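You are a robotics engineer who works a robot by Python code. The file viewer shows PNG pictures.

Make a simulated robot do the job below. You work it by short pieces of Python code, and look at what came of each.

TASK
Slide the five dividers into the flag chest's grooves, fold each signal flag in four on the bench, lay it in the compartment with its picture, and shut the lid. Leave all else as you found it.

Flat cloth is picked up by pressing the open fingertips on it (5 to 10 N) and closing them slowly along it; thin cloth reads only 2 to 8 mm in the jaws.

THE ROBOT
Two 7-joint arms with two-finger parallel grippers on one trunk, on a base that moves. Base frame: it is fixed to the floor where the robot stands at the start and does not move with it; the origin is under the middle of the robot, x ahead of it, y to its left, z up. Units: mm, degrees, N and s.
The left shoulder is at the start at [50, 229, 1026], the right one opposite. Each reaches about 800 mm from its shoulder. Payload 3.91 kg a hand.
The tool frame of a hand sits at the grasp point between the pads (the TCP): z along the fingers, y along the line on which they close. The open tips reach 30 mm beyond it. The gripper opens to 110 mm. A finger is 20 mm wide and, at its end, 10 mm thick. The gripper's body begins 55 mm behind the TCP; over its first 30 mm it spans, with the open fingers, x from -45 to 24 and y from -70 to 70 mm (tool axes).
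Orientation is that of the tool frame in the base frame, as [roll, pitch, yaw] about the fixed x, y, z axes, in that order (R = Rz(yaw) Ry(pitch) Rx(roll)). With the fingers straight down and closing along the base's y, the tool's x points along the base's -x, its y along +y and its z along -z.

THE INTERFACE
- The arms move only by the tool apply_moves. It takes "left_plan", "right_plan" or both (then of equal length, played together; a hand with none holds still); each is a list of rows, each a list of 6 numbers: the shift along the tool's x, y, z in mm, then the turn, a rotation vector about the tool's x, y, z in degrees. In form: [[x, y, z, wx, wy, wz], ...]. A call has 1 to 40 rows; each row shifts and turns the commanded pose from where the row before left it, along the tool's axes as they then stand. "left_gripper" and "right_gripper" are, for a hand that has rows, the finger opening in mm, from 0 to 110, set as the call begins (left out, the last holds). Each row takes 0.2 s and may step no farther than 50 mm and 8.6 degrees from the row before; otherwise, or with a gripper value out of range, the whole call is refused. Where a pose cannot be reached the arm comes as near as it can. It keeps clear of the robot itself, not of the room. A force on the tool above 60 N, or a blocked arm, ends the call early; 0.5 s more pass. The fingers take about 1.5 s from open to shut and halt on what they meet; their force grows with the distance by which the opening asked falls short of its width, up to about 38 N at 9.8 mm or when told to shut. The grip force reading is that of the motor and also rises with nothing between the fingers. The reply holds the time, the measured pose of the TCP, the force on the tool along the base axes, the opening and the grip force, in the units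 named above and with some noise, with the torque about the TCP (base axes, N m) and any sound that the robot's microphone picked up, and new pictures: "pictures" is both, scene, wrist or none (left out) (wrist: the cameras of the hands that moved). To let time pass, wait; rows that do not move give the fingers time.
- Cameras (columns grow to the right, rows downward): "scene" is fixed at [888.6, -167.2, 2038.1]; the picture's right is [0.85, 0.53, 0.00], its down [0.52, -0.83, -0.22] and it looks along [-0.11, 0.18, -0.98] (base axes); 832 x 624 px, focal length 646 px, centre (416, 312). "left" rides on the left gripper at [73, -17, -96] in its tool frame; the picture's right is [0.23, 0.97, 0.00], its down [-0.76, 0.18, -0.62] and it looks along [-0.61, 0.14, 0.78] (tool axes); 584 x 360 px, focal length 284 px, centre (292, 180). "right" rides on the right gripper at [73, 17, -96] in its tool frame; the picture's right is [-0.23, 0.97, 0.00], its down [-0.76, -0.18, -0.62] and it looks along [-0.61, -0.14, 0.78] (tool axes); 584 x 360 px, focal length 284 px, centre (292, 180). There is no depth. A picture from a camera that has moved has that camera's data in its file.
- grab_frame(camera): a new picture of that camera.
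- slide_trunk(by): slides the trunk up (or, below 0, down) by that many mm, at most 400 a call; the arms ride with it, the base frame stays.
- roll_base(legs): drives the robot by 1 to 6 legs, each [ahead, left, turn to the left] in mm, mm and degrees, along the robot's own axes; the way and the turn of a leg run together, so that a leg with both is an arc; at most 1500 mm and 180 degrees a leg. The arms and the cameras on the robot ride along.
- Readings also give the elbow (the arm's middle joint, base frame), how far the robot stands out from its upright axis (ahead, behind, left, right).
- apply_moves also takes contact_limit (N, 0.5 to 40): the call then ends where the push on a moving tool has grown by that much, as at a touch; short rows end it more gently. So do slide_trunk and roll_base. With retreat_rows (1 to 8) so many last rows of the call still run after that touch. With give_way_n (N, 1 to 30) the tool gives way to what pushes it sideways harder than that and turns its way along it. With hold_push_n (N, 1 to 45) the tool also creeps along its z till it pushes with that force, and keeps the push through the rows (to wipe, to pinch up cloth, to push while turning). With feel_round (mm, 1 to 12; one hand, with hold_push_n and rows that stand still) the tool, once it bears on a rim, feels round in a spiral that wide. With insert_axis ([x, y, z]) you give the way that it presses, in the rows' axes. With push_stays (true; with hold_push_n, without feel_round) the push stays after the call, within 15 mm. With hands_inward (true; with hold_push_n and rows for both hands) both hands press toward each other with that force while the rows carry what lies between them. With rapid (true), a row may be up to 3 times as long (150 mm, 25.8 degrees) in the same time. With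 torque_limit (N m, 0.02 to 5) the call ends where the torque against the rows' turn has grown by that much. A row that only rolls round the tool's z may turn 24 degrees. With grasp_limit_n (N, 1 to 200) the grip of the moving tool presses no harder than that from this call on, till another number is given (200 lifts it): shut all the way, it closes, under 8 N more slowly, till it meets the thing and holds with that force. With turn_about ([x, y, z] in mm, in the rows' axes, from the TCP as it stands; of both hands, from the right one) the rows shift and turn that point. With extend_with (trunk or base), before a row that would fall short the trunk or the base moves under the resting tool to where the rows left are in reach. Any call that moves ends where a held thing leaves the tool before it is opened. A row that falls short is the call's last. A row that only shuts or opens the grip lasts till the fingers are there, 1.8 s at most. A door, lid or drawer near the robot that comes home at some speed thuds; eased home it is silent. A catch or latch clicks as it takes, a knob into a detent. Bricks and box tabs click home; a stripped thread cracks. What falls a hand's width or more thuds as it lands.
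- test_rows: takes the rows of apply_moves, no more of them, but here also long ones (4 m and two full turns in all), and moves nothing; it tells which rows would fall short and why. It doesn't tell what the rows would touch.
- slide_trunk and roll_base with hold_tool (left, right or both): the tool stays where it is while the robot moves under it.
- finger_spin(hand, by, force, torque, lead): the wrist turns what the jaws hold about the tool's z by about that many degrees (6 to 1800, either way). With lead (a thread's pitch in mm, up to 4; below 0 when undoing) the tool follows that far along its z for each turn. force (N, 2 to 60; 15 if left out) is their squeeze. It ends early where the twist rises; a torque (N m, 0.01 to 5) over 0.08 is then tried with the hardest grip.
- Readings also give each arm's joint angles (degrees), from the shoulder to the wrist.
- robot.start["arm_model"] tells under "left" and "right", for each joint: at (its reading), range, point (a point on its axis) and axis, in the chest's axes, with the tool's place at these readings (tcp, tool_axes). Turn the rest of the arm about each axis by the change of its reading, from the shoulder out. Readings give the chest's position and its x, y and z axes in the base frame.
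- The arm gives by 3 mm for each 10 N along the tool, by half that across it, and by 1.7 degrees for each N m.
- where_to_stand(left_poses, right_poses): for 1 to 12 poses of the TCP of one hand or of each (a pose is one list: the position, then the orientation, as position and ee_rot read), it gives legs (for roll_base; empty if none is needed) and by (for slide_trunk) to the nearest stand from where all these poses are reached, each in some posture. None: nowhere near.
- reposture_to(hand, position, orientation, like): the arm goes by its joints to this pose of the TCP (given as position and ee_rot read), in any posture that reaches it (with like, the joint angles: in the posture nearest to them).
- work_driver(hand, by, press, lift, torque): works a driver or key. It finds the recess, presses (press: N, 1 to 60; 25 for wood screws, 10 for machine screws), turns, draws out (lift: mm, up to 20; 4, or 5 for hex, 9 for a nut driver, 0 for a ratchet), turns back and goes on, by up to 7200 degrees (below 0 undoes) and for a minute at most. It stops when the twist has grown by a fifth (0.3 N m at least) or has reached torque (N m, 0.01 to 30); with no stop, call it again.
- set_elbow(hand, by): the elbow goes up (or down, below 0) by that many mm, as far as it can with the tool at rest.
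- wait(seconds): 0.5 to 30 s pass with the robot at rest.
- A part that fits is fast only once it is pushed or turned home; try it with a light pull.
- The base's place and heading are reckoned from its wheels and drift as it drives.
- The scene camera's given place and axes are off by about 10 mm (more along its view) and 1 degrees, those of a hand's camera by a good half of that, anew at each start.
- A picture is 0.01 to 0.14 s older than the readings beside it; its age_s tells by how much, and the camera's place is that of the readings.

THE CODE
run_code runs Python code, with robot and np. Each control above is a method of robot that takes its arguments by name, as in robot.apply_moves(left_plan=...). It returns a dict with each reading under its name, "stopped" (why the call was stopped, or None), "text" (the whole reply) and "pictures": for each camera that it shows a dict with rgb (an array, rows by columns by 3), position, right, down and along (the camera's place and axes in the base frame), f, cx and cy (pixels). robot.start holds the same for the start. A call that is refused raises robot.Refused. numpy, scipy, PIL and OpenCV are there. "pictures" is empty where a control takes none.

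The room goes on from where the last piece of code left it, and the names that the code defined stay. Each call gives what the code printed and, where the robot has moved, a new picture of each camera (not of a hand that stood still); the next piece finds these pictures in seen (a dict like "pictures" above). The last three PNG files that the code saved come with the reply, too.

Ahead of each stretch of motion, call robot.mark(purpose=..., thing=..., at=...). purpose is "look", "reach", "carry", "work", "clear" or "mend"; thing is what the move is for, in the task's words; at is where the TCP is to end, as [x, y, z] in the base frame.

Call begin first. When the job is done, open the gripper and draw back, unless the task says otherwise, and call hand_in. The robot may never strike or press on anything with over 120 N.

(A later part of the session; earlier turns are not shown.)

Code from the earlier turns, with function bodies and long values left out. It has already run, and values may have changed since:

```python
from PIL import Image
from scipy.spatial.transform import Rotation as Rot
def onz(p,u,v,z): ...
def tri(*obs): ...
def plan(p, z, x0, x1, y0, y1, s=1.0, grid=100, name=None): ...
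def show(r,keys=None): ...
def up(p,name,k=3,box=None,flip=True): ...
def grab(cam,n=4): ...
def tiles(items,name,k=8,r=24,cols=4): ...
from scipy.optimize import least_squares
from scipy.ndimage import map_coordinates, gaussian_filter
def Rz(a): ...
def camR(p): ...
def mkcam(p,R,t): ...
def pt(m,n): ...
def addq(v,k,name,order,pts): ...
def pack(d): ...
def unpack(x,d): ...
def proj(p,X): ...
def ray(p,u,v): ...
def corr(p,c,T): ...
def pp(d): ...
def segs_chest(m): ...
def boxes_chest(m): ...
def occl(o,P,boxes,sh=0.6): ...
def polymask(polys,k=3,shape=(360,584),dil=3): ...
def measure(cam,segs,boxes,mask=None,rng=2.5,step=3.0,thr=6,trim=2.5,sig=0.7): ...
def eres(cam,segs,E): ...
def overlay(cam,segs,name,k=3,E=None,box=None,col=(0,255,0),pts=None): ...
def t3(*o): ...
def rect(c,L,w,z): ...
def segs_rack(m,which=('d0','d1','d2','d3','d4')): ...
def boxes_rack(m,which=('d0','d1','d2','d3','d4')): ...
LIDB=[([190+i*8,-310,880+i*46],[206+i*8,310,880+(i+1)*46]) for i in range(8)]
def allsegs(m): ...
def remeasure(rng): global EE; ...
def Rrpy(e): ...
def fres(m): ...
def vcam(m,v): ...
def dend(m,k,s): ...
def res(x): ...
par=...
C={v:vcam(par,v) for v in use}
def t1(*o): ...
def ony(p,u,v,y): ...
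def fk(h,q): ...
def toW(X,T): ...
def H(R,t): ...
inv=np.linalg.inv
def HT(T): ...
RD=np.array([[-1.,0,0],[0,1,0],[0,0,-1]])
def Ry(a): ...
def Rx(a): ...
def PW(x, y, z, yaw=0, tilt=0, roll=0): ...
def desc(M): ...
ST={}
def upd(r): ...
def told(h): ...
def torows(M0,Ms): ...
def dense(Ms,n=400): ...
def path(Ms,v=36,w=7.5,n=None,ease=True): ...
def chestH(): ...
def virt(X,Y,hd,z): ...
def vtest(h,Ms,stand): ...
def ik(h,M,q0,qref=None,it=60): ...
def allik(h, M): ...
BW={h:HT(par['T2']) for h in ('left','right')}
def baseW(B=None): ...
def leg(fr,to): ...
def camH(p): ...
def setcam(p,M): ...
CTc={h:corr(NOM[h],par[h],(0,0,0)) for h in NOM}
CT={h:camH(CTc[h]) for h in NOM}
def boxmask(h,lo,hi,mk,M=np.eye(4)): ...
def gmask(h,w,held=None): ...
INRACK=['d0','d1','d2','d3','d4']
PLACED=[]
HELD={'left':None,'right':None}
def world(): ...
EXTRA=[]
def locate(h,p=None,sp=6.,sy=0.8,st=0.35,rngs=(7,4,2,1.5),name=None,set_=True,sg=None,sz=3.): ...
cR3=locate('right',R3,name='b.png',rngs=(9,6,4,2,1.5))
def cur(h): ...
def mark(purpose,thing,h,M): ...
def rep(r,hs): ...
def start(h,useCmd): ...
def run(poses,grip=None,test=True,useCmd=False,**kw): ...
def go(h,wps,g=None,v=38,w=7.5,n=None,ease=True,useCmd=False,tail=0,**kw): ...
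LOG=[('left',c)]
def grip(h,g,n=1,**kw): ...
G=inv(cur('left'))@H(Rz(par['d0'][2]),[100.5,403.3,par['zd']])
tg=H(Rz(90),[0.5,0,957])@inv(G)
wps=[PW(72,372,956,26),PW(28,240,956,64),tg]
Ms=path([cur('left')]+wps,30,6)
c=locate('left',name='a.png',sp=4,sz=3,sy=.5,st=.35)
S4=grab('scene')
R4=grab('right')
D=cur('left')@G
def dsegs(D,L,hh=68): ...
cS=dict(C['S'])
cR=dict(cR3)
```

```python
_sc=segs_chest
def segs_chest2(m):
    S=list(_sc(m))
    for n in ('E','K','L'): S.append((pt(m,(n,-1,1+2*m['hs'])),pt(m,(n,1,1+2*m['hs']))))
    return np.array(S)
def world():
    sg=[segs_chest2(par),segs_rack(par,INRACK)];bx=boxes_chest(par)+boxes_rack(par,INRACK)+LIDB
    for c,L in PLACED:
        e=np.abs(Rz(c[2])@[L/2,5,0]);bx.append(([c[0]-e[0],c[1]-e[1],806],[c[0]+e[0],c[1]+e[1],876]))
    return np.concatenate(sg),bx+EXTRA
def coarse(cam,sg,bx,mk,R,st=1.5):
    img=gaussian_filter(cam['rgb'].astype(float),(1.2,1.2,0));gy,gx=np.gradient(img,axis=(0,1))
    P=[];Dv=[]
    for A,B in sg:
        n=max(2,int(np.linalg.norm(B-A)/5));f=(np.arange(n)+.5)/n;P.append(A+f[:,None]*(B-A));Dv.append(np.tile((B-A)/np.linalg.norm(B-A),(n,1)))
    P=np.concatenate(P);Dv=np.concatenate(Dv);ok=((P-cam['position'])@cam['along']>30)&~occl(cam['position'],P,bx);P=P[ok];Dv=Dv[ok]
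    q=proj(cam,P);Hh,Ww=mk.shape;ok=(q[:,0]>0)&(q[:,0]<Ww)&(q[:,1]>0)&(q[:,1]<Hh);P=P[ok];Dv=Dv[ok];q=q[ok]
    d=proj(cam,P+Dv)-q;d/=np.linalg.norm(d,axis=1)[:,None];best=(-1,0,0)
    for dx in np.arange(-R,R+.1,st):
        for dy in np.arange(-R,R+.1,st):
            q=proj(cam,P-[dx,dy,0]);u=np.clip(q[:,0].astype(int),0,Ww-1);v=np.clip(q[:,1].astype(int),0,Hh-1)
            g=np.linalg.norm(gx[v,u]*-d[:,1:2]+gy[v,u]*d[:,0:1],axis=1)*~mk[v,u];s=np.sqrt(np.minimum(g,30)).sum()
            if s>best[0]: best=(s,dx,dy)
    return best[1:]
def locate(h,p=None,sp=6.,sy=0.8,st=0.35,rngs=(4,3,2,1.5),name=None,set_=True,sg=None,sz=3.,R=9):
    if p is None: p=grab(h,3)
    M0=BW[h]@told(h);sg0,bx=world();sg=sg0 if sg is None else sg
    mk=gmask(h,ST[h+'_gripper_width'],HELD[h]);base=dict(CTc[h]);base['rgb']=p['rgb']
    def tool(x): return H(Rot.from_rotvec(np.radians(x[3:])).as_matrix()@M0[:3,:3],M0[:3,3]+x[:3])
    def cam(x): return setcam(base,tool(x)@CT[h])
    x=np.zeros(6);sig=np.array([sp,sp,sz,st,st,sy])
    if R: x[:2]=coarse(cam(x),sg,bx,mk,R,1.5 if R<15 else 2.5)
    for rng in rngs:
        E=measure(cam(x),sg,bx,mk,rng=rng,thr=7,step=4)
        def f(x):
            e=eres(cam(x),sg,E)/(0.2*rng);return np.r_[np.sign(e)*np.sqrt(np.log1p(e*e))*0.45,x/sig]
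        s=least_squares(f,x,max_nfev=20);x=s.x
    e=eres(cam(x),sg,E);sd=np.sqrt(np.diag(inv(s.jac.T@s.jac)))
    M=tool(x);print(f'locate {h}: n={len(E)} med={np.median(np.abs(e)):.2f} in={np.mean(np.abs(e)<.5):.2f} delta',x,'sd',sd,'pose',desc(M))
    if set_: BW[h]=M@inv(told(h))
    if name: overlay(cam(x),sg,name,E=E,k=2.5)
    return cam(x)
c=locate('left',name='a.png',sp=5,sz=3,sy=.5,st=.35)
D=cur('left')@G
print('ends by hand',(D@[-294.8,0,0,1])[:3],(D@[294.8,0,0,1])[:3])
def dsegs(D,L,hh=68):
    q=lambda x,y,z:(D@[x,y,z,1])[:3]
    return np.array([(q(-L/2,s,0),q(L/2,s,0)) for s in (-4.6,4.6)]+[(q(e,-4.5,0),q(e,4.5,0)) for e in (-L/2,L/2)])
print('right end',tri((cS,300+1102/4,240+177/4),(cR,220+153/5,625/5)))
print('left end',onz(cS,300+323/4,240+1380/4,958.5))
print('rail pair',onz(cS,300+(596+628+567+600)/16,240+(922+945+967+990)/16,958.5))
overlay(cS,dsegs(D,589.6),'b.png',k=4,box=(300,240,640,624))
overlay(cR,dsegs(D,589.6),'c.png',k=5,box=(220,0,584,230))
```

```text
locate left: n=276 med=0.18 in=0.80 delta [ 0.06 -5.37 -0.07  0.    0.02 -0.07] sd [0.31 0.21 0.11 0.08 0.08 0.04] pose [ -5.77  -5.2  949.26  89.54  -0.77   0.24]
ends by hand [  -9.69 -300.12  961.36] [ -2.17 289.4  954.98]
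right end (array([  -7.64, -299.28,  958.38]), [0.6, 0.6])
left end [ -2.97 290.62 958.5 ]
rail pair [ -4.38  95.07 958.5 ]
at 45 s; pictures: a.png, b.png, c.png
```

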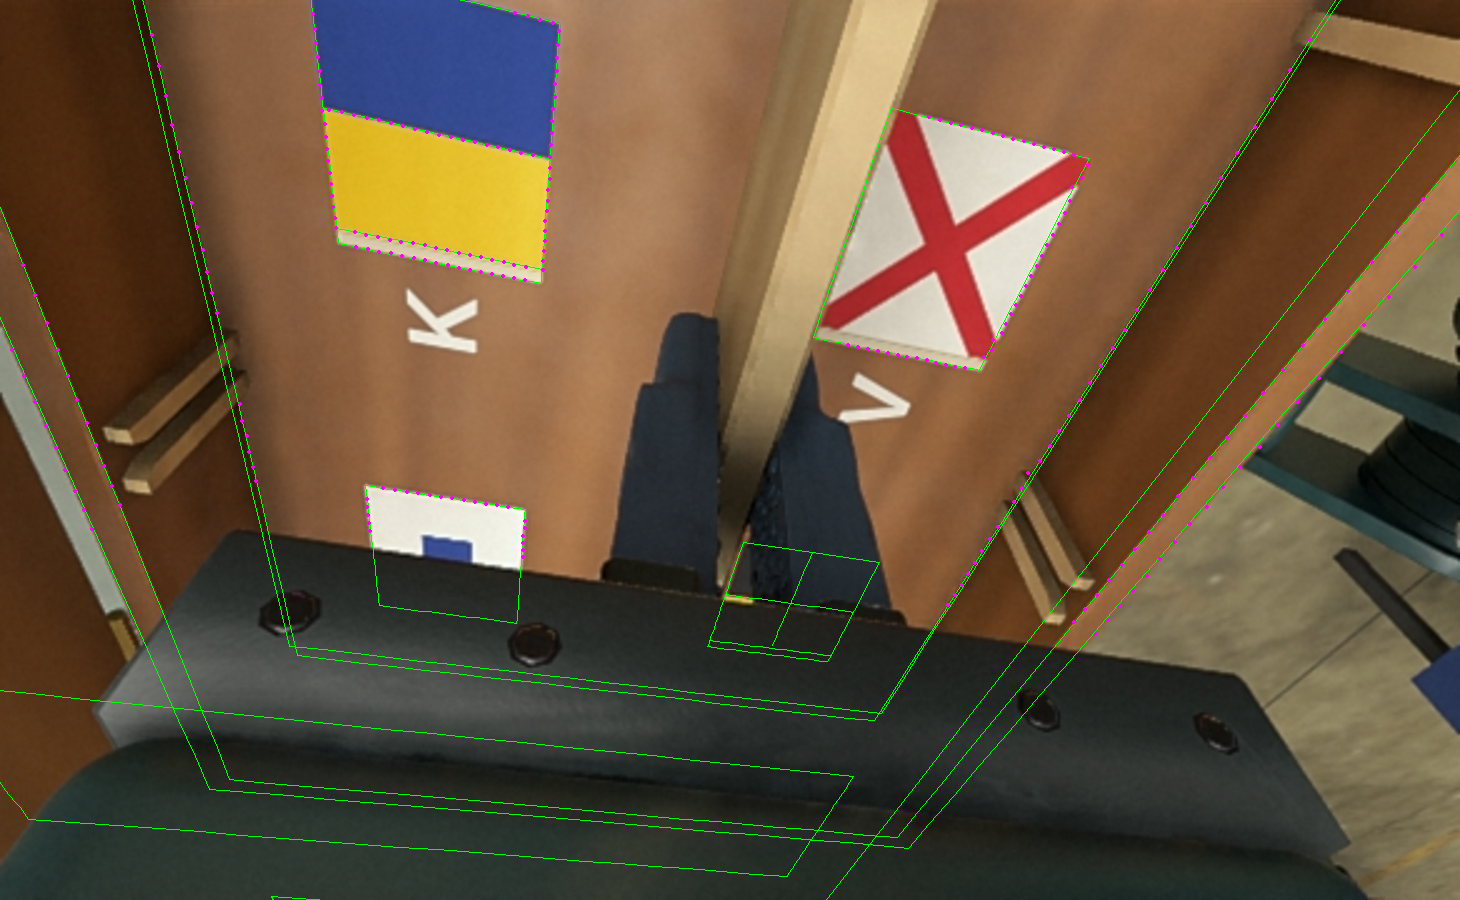

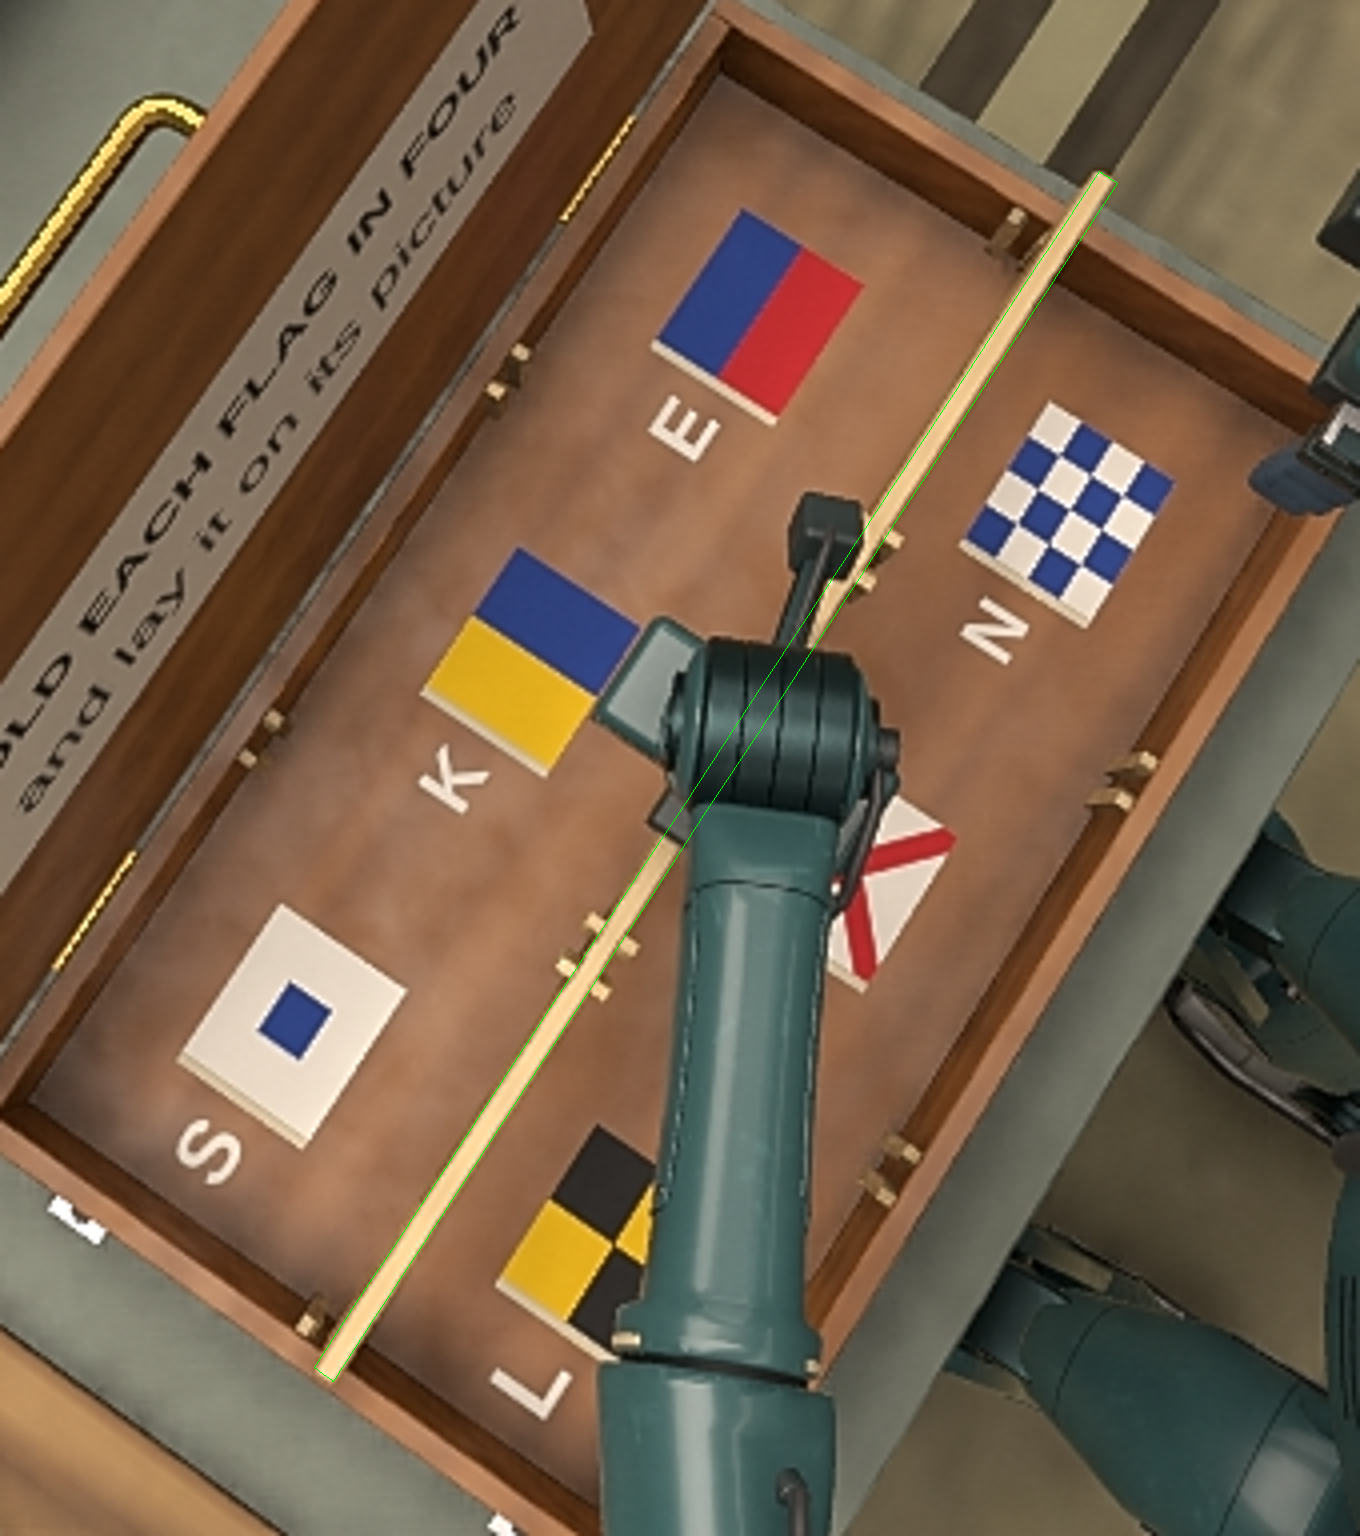

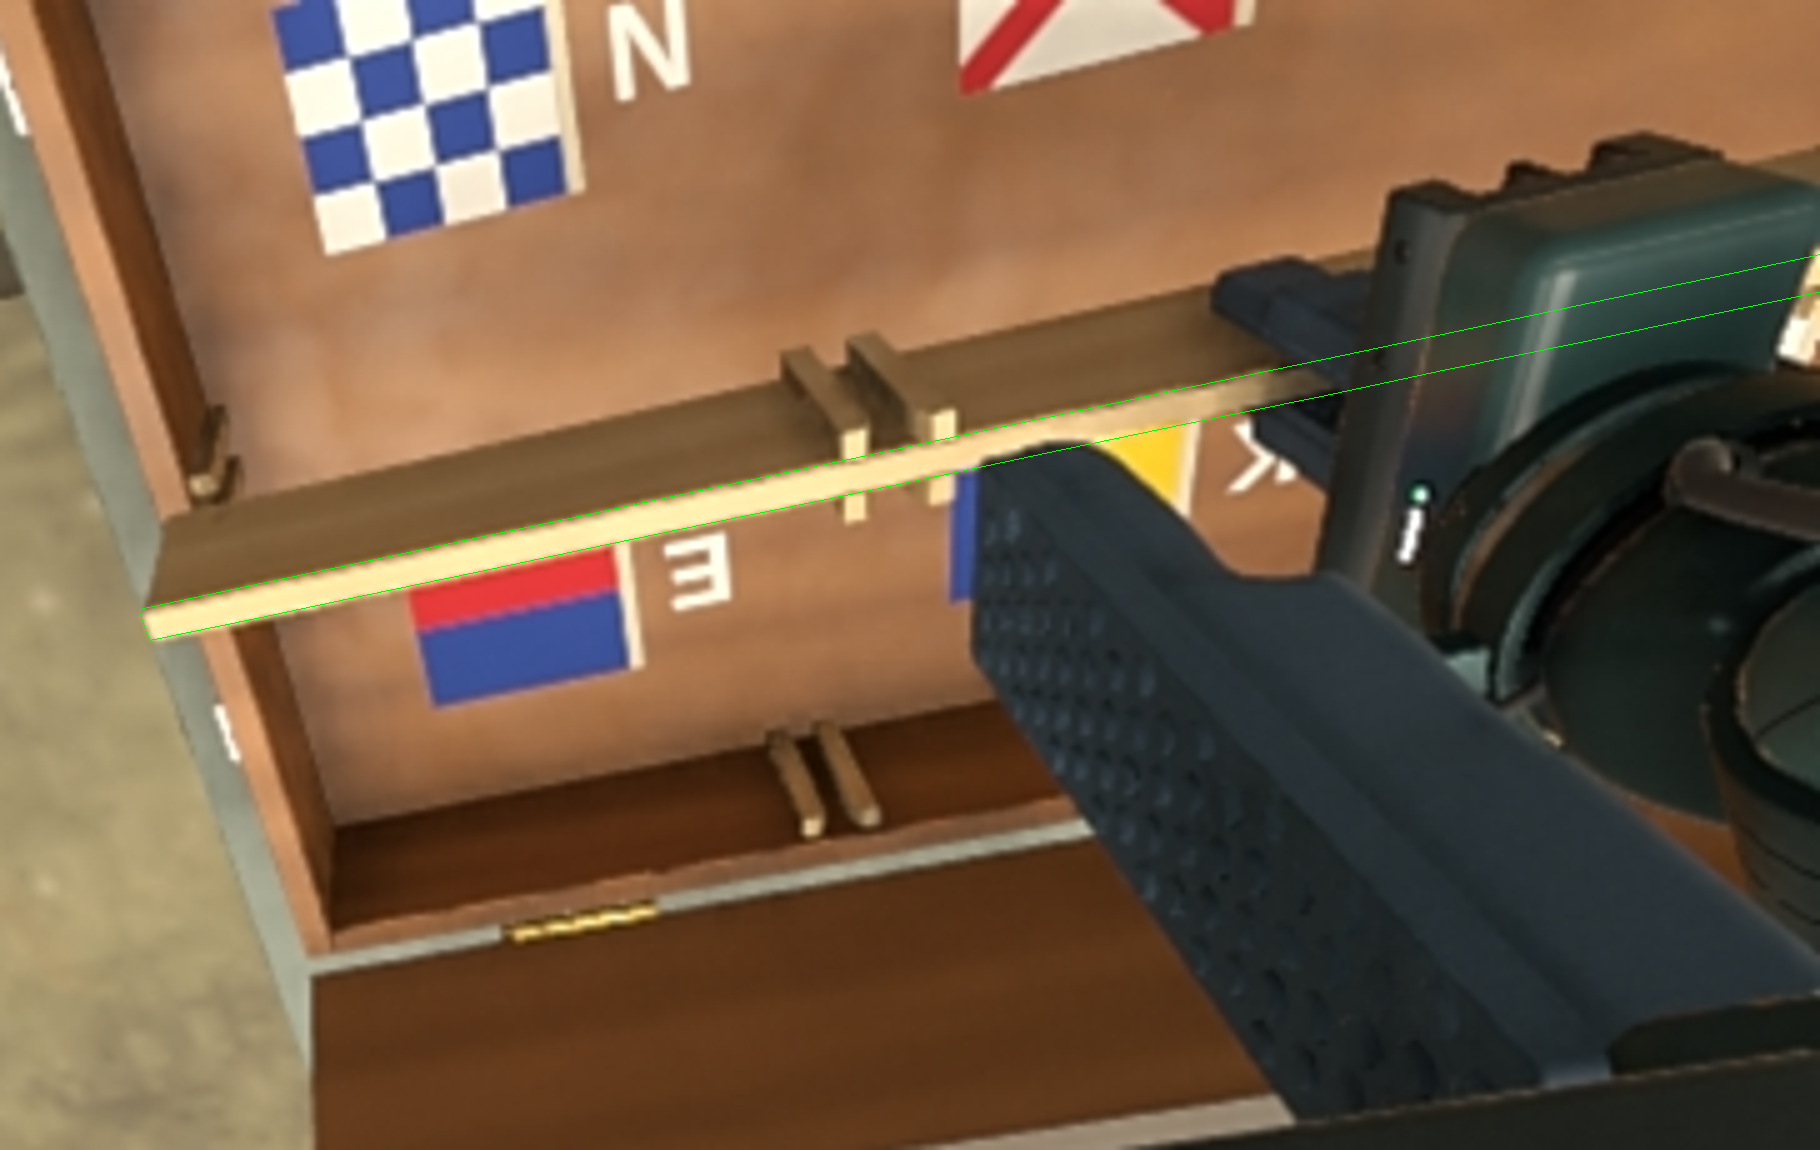

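```python
def onx(p,u,v,x):
    o,d=ray(p,u,v);return o+d*(x-o[0])/d[0]
print('bottom',onx(cR,220+165/5,520/5,-12.2),onx(cR,220+600/5,420/5,-11.2),'top',onx(cR,220+145/5,610/5,-12.2))
Dm=H(Rz(89.53)@Ry(0.3)@Rx(0.2),[-5.5,-4.6,958.2]);G=inv(cur('left'))@Dm;print(G)
tg=H(Rz(90),[0.6,0,948])@inv(G)
mark('carry','long divider','left',tg)
r=go('left',[tg],n=2)
def look_long():
    global cS,cR
    cS=dict(C['S']);cS['rgb']=grab('scene')['rgb'];cR=dict(cR3);cR['rgb']=grab('right')['rgb']
    D=cur('left')@G;print('ends by hand',(D@[-294.8,0,0,1])[:3],(D@[294.8,0,0,1])[:3])
    a=overlay(cS,dsegs(D,589.6),None,k=10,box=(540,265,600,325));b=overlay(cS,dsegs(D,589.6),None,k=10,box=(355,545,415,605));d=overlay(cR,dsegs(D,589.6),None,k=10,box=(235,75,295,135))
    o=Image.new('RGB',(1800,600));[o.paste(x,(600*i,0)) for i,x in enumerate((a,b,d))];o.save('b.png')
c=locate('left',sp=2,sz=2,sy=.3,st=.2,R=0);look_long()
```

```text
bottom [ -12.2  -300.84  897.83] [ -11.2  -169.63  894.68] top [ -12.2  -299.57  957.71]
[[-1.   -0.    0.01 -0.48]
 [-0.    1.    0.   -0.23]
 [-0.01  0.   -1.   -8.95]
 [ 0.    0.    0.    1.  ]]
left [  0.48  -0.49 938.74  90.04  -0.47  -0.16] F [ 0.  -0.1 -2.3] Tq [ 0.01  0.   -0.01] w 8.8 g 37.6 q [124, 11, -117, 86, -54, 76, -27] elb [-148.  256. 1187.]
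t 45.6 chest z 1026.3 stopped: None ["left joints allow a turn about the tool's z of: [150.0, -220.0]"]
locate left: n=270 med=0.21 in=0.80 delta [-0.01  0.29 -0.03 -0.03  0.02  0.01] sd [0.26 0.19 0.11 0.08 0.07 0.04] pose [  0.47  -0.2  938.7   90.05  -0.5   -0.14]
ends by hand [   0.9  -294.44  947.79] [  0.45 295.16 947.51]
at 46 s; pictures: scene, left, b.png
```

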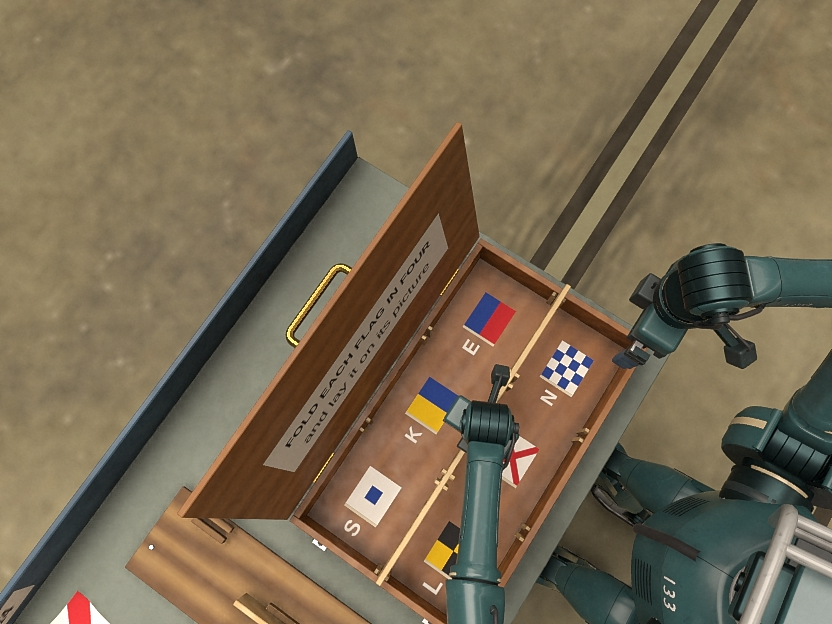

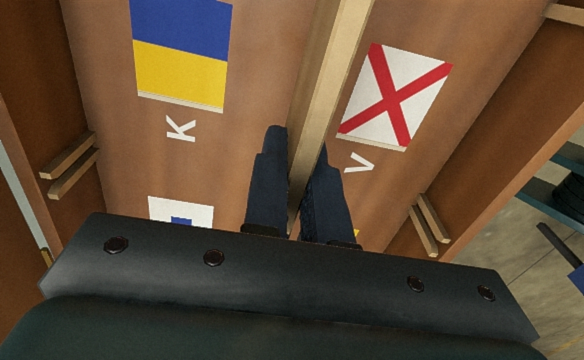

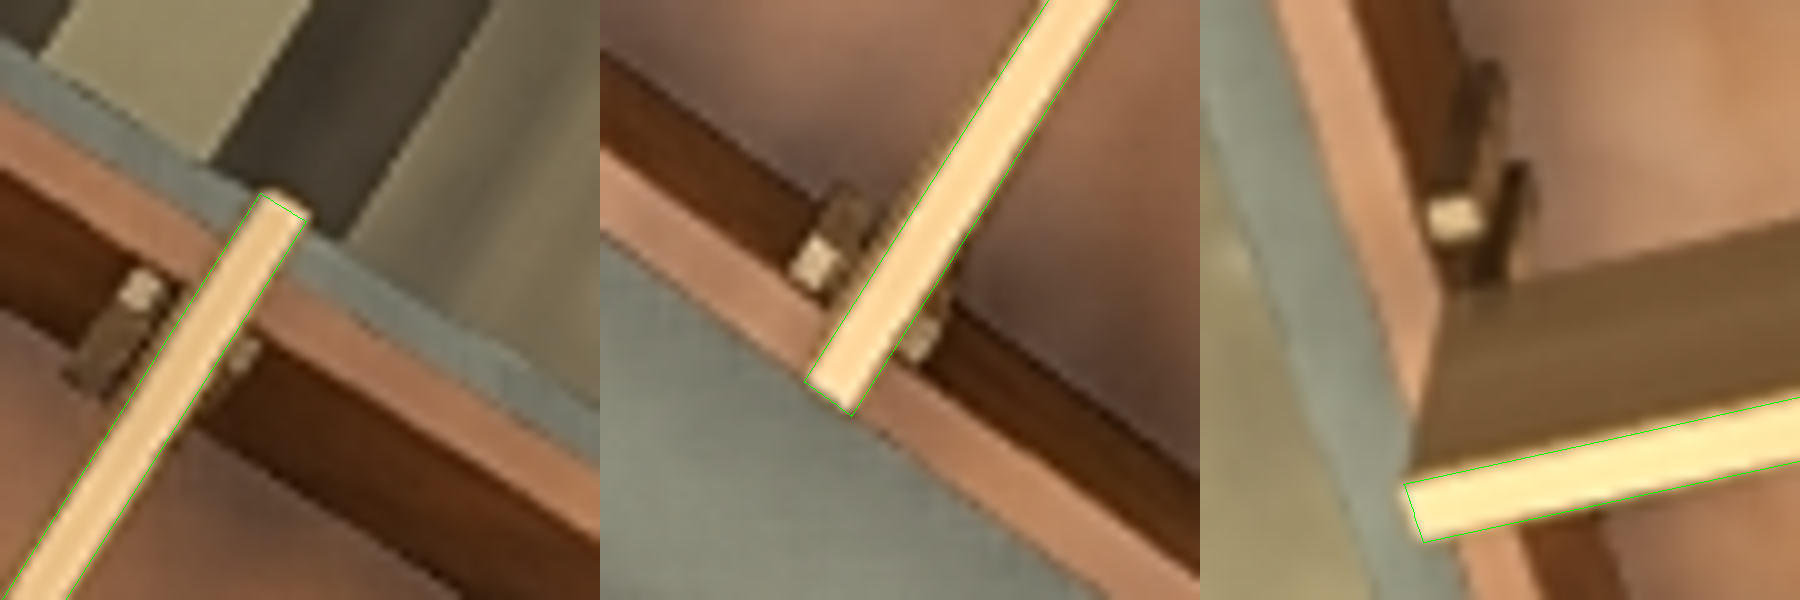

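```python
tg=H(Rz(90),[0.6,0.2,865])@inv(G)
mark('work','long divider','left',tg)
r=go('left',[tg],v=5,ease=False,contact_limit=8)
print('top centre',(cur('left')@G)[:3,3]);look_long()
```

```text
left [  0.58  -0.08 862.    90.05  -0.1   -0.14] F [ 0.2 -0.3  0.2] Tq [0.29 0.03 0.01] w 8.8 g 38.1 q [118, 10, -122, 89, -60, 67, -24] elb [-131.  249. 1157.]
t 49.7 chest z 1025.4 stopped: stopped in row 17 (left hand): the force on the tool changed by as much as was asked; the commanded pose now lies on the row's line, as far along as the tool got ["left joints allow a turn about the tool's z of: [150.0, -210.0]", "stopped in row 17 (left hand): the force on the tool changed by as much as was asked; the commanded pose now lies on the row's line, as far along as the tool got"]
top centre [  0.78   0.42 870.95]
ends by hand [   1.01 -294.37  869.03] [  0.55 295.22 872.86]
at 50 s; pictures: scene, left, b.png
```

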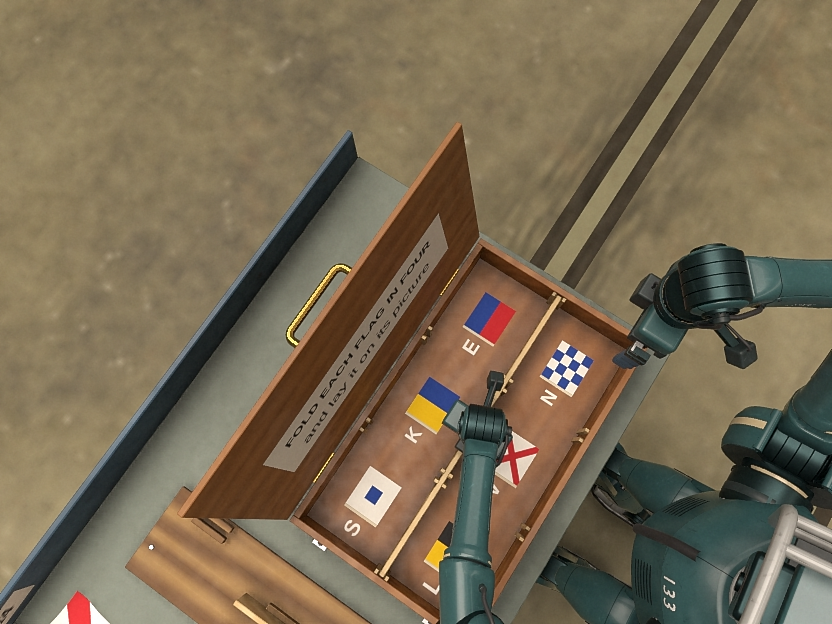

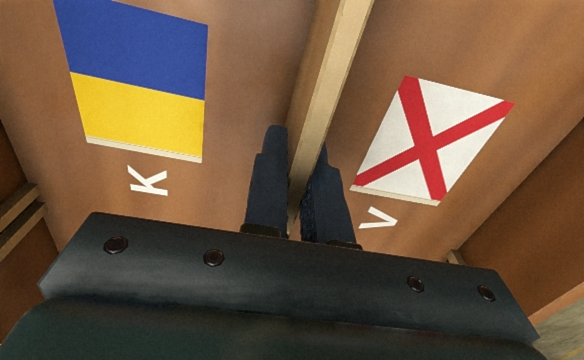

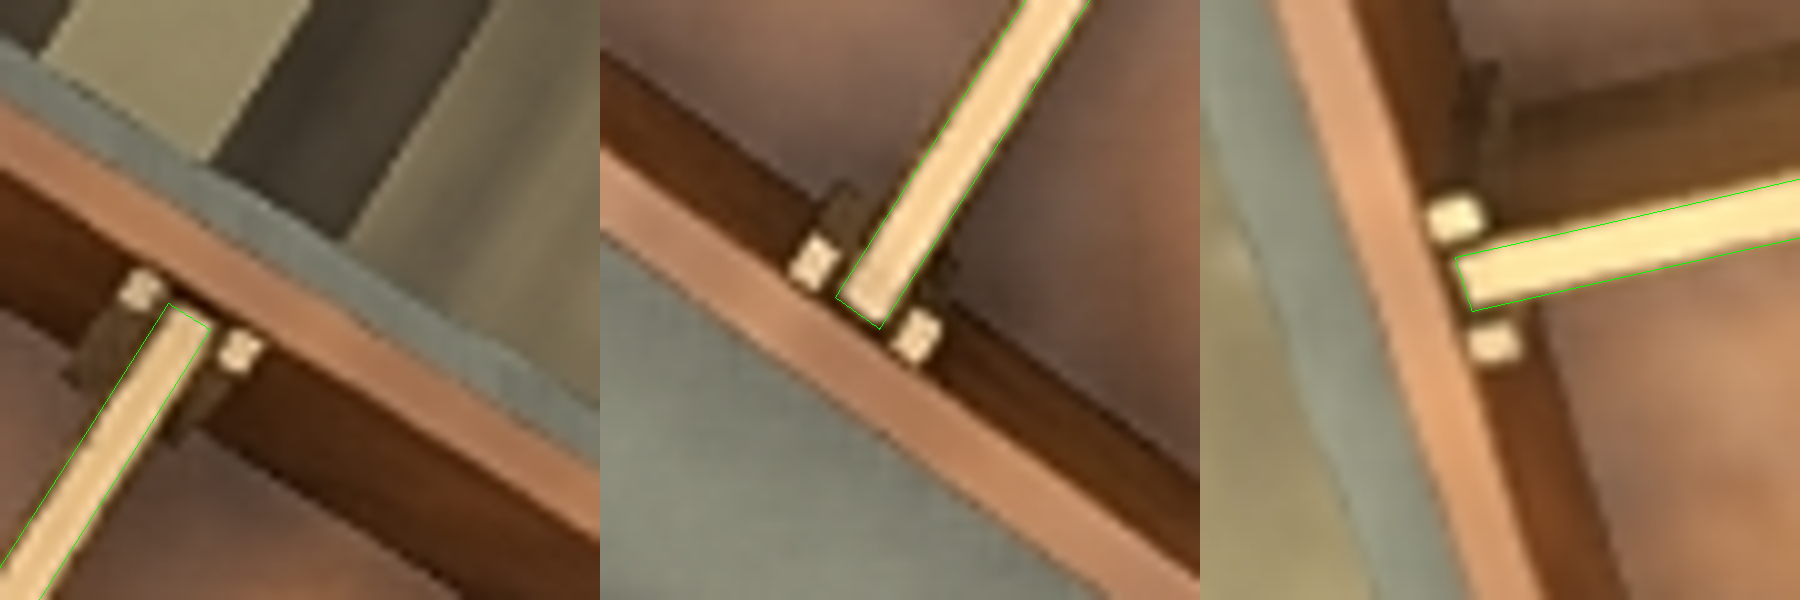

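```python
mark('clear','long divider','left',PW(0,0,935))
r=grip('left',36);HELD['left']=None;PLACED.append((np.array([0.6,0,90]),590))
tg=PW(99.5-20,468.9,935,180,-15)
mark('reach','short divider','left',tg)
r=go('left',[PW(0,2,925,90),PW(15,120,965,115,-4),PW(60,400,965,170,-13),tg],v=42,w=8)
c=locate('left',name='a.png',sp=6,sz=3,sy=.6,st=.4,R=12)
```

```text
left [  0.03  -0.64 862.1   90.05  -0.4    0.36] F [ 0.  -0.1 -0.3] Tq [0.01 0.   0.  ] w 35.7 g 0.0 q [118, 10, -122, 89, -59, 68, -24] elb [-130.  250. 1157.]
t 50.5 chest z 1025.5 stopped: None ["left joints allow a turn about the tool's z of: [150.0, -210.0]"]
left [ 79.71 469.47 934.7  179.68 -15.05   0.02] F [ 0.  -0.1  0.2] Tq [ 0.01  0.01 -0.  ] w 35.7 g 0.1 q [124, 62, -123, 72, -77, 78, 6] elb [-270.  482. 1100.]
t 54.2 chest z 1026.1 stopped: None ["left joints allow a turn about the tool's z of: [170.0, -170.0]"]
locate left: n=310 med=0.28 in=0.68 delta [3.8  8.19 4.74 0.85 0.02 0.54] sd [0.4  0.09 0.21 0.05 0.11 0.05] pose [ 83.51 477.66 939.44 180.   -15.03  -0.87]
at 54 s; pictures: scene, left, a.png
```

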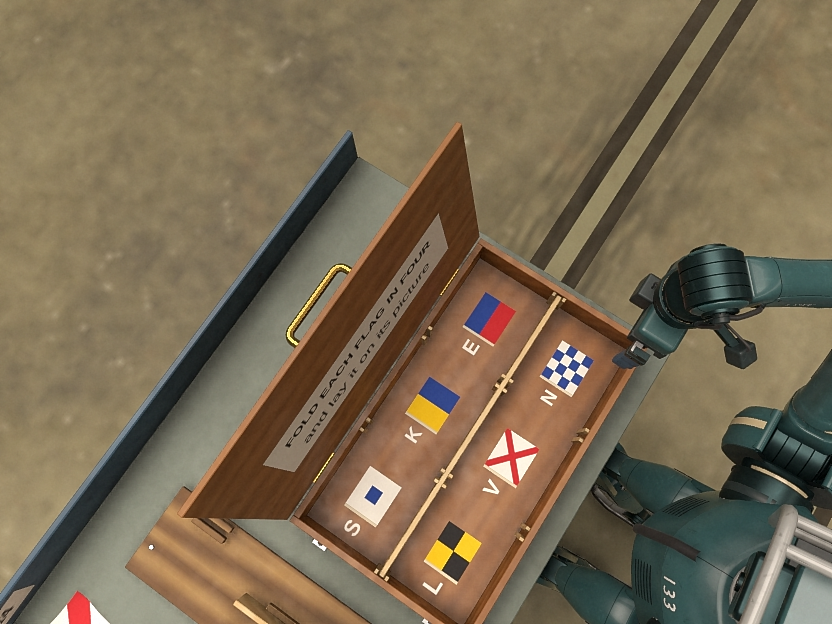

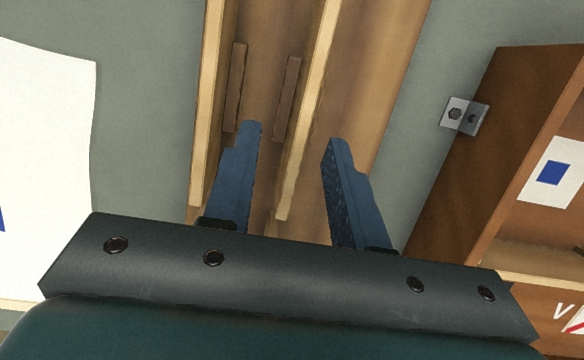

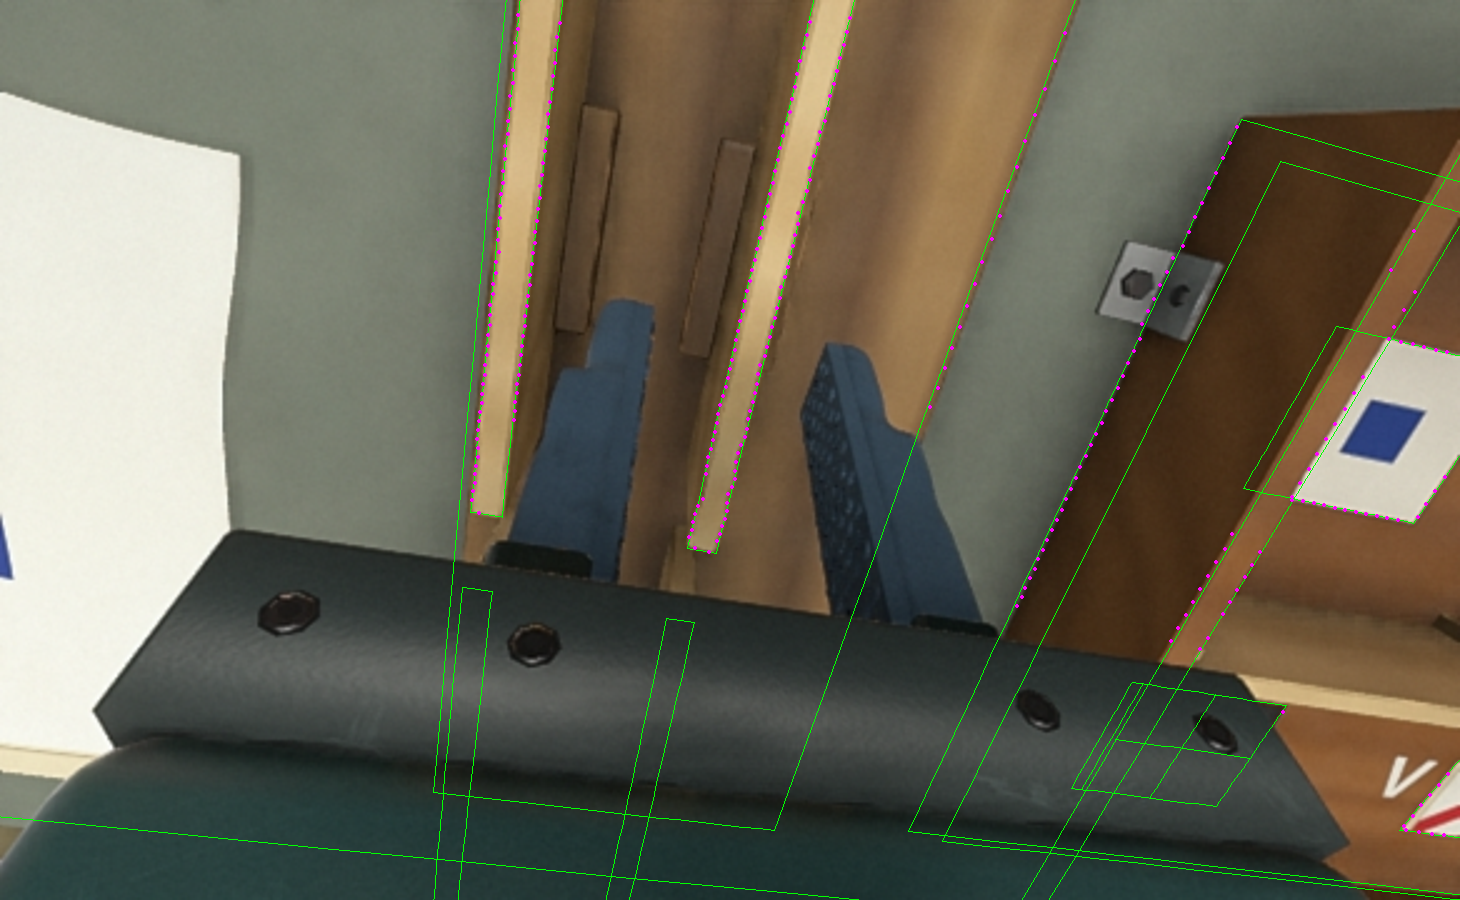

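```python
LOG.append(('left',c))
def pick_short(k,x):
    global G
    d=par[k];tg=PW(x,d[1],861,180+d[2]*0.5,-15)
    mark('reach','short divider','left',tg)
    go('left',[tg],v=25)
    c=locate('left',sp=1,sz=1,sy=.2,st=.15,R=0,rngs=(3,2,1.5))
    M=cur('left')
    grip('left',0)
    # the pads set yaw and roll; the tilt and the place along the board are as measured
    tl=desc(M)[4];G=H(RD.T@Ry(tl)@Rz(180),[0,0,0]);G[:3,3]=(inv(M)@[x,d[1],par['zd'],1])[:3];G[1,3]=0
    INRACK.remove(k);HELD['left']=(G,[-83,-5,-63],[83,5,0]);print('board',(cur('left')@G).round(3))
pick_short('d3',99.2)
```

```text
left [  99.81  468.57  860.52 -179.7   -15.03    0.23] F [ 0.2 -0.1  0.2] Tq [0.01 0.03 0.  ] w 35.7 g 0.0 q [113, 61, -123, 72, -77, 67, 7] elb [-248.  482. 1080.]
t 55.6 chest z 1026.1 stopped: None ["left joints allow a turn about the tool's z of: [180.0, -160.0]"]
locate left: n=185 med=0.16 in=0.84 delta [-0.01 -0.73 -0.91  0.04  0.   -0.07] sd [1.   0.04 0.08 0.04 0.1  0.06] pose [  99.8   467.84  859.61 -179.78  -15.03    0.19]
left [  99.75  468.34  859.61 -179.69  -15.13    0.19] F [0.3 0.8 0.4] Tq [0.02 0.01 0.01] w 8.2 g 37.9 q [113, 61, -123, 72, -77, 67, 7] elb [-248.  481. 1079.]
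t 56.8 chest z 1026.1 stopped: None ["left joints allow a turn about the tool's z of: [180.0, -160.0]"]
board [[  1.    -0.01  -0.    99.13]
 [  0.01   1.     0.   468.36]
 [  0.    -0.     1.   868.6 ]
 [  0.     0.     0.     1.  ]]
at 57 s; pictures: scene, left
```

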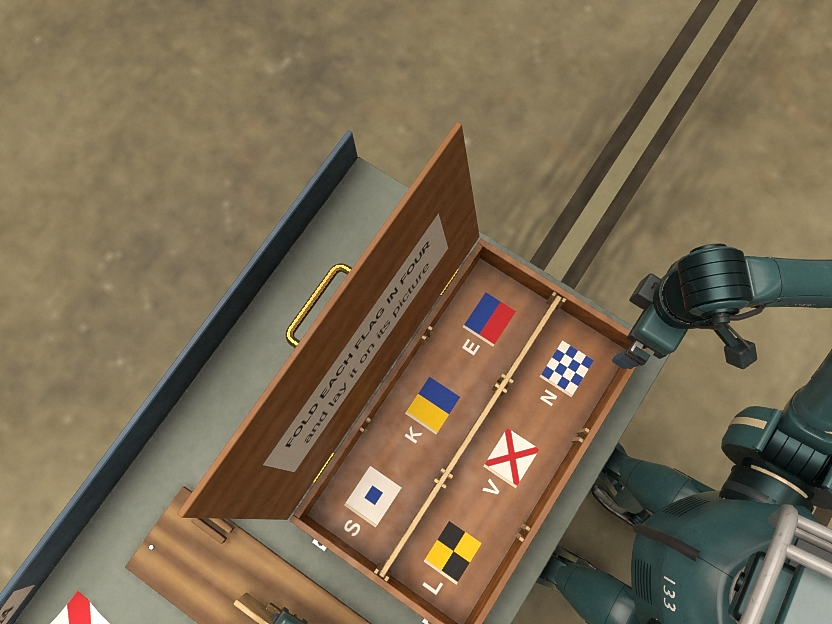

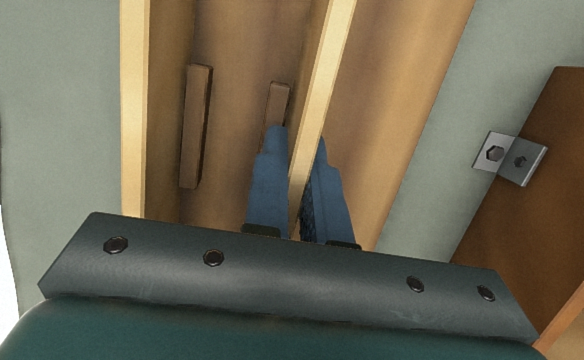

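```python
BW_rack=BW['left'].copy()
def shiftB(h,dxyz): BW[h]=H(np.eye(3),dxyz)@BW[h]
def carry_short(x,y,off=(0,0,0)):
    M=cur('left');up_=M.copy();up_[2,3]+=62
    tg=H(np.eye(3),np.array([x,y,950])+off)@inv(G)
    m1=M.copy();m1[:3,3]=[min(M[0,3],80),M[1,3]-70,955]
    m2=tg.copy();m2[:3,3]=[min(tg[0,3],78),tg[1,3]+110,955]
    mark('carry','short divider','left',tg)
    go('left',[up_,m1,m2,tg],v=38)
def look_short(R=12,sp=6,st=.5,sy=.6):
    global cS,cR,c
    c=locate('left',name='a.png',sp=sp,sz=3,sy=sy,st=st,R=R)
    cS=dict(C['S']);cS['rgb']=grab('scene')['rgb'];cR=dict(cR3);cR['rgb']=grab('right')['rgb']
    D=cur('left')@G;e=[(D@[s*81.6,0,0,1])[:3] for s in (-1,1)];print('ends by hand',e)
    o=Image.new('RGB',(1800,900))
    for i,cam in enumerate((cS,cR)):
        u,v=proj(cam,D[:3,3]-[0,0,30]).astype(int);o.paste(overlay(cam,dsegs(D,163.2),None,k=6,box=(u-75,v-75,u+75,v+75)),(900*i,0))
    o.save('b.png')
carry_short(88.3,-100.4);look_short()
```

```text
left [  89.6  -101.18  939.53 -179.99  -15.13   -0.41] F [ 0.1  0.  -0.6] Tq [-0.01  0.02  0.  ] w 8.2 g 37.6 q [114, -9, -109, 57, -71, 78, 63] elb [-122.  150. 1138.]
t 61.0 chest z 1025.1 stopped: None ["left joints allow a turn about the tool's z of: [230.0, -110.0]"]
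locate left: n=333 med=0.23 in=0.85 delta [-9.69 -7.31  3.38 -0.91 -0.61 -0.42] sd [0.24 0.3  0.14 0.08 0.1  0.03] pose [  79.91 -108.49  942.92  179.85  -15.74    0.53]
ends by hand [array([  -2.39, -107.99,  950.88]), array([ 160.79, -108.81,  952.91])]
at 61 s; pictures: scene, left, a.png, b.png
```

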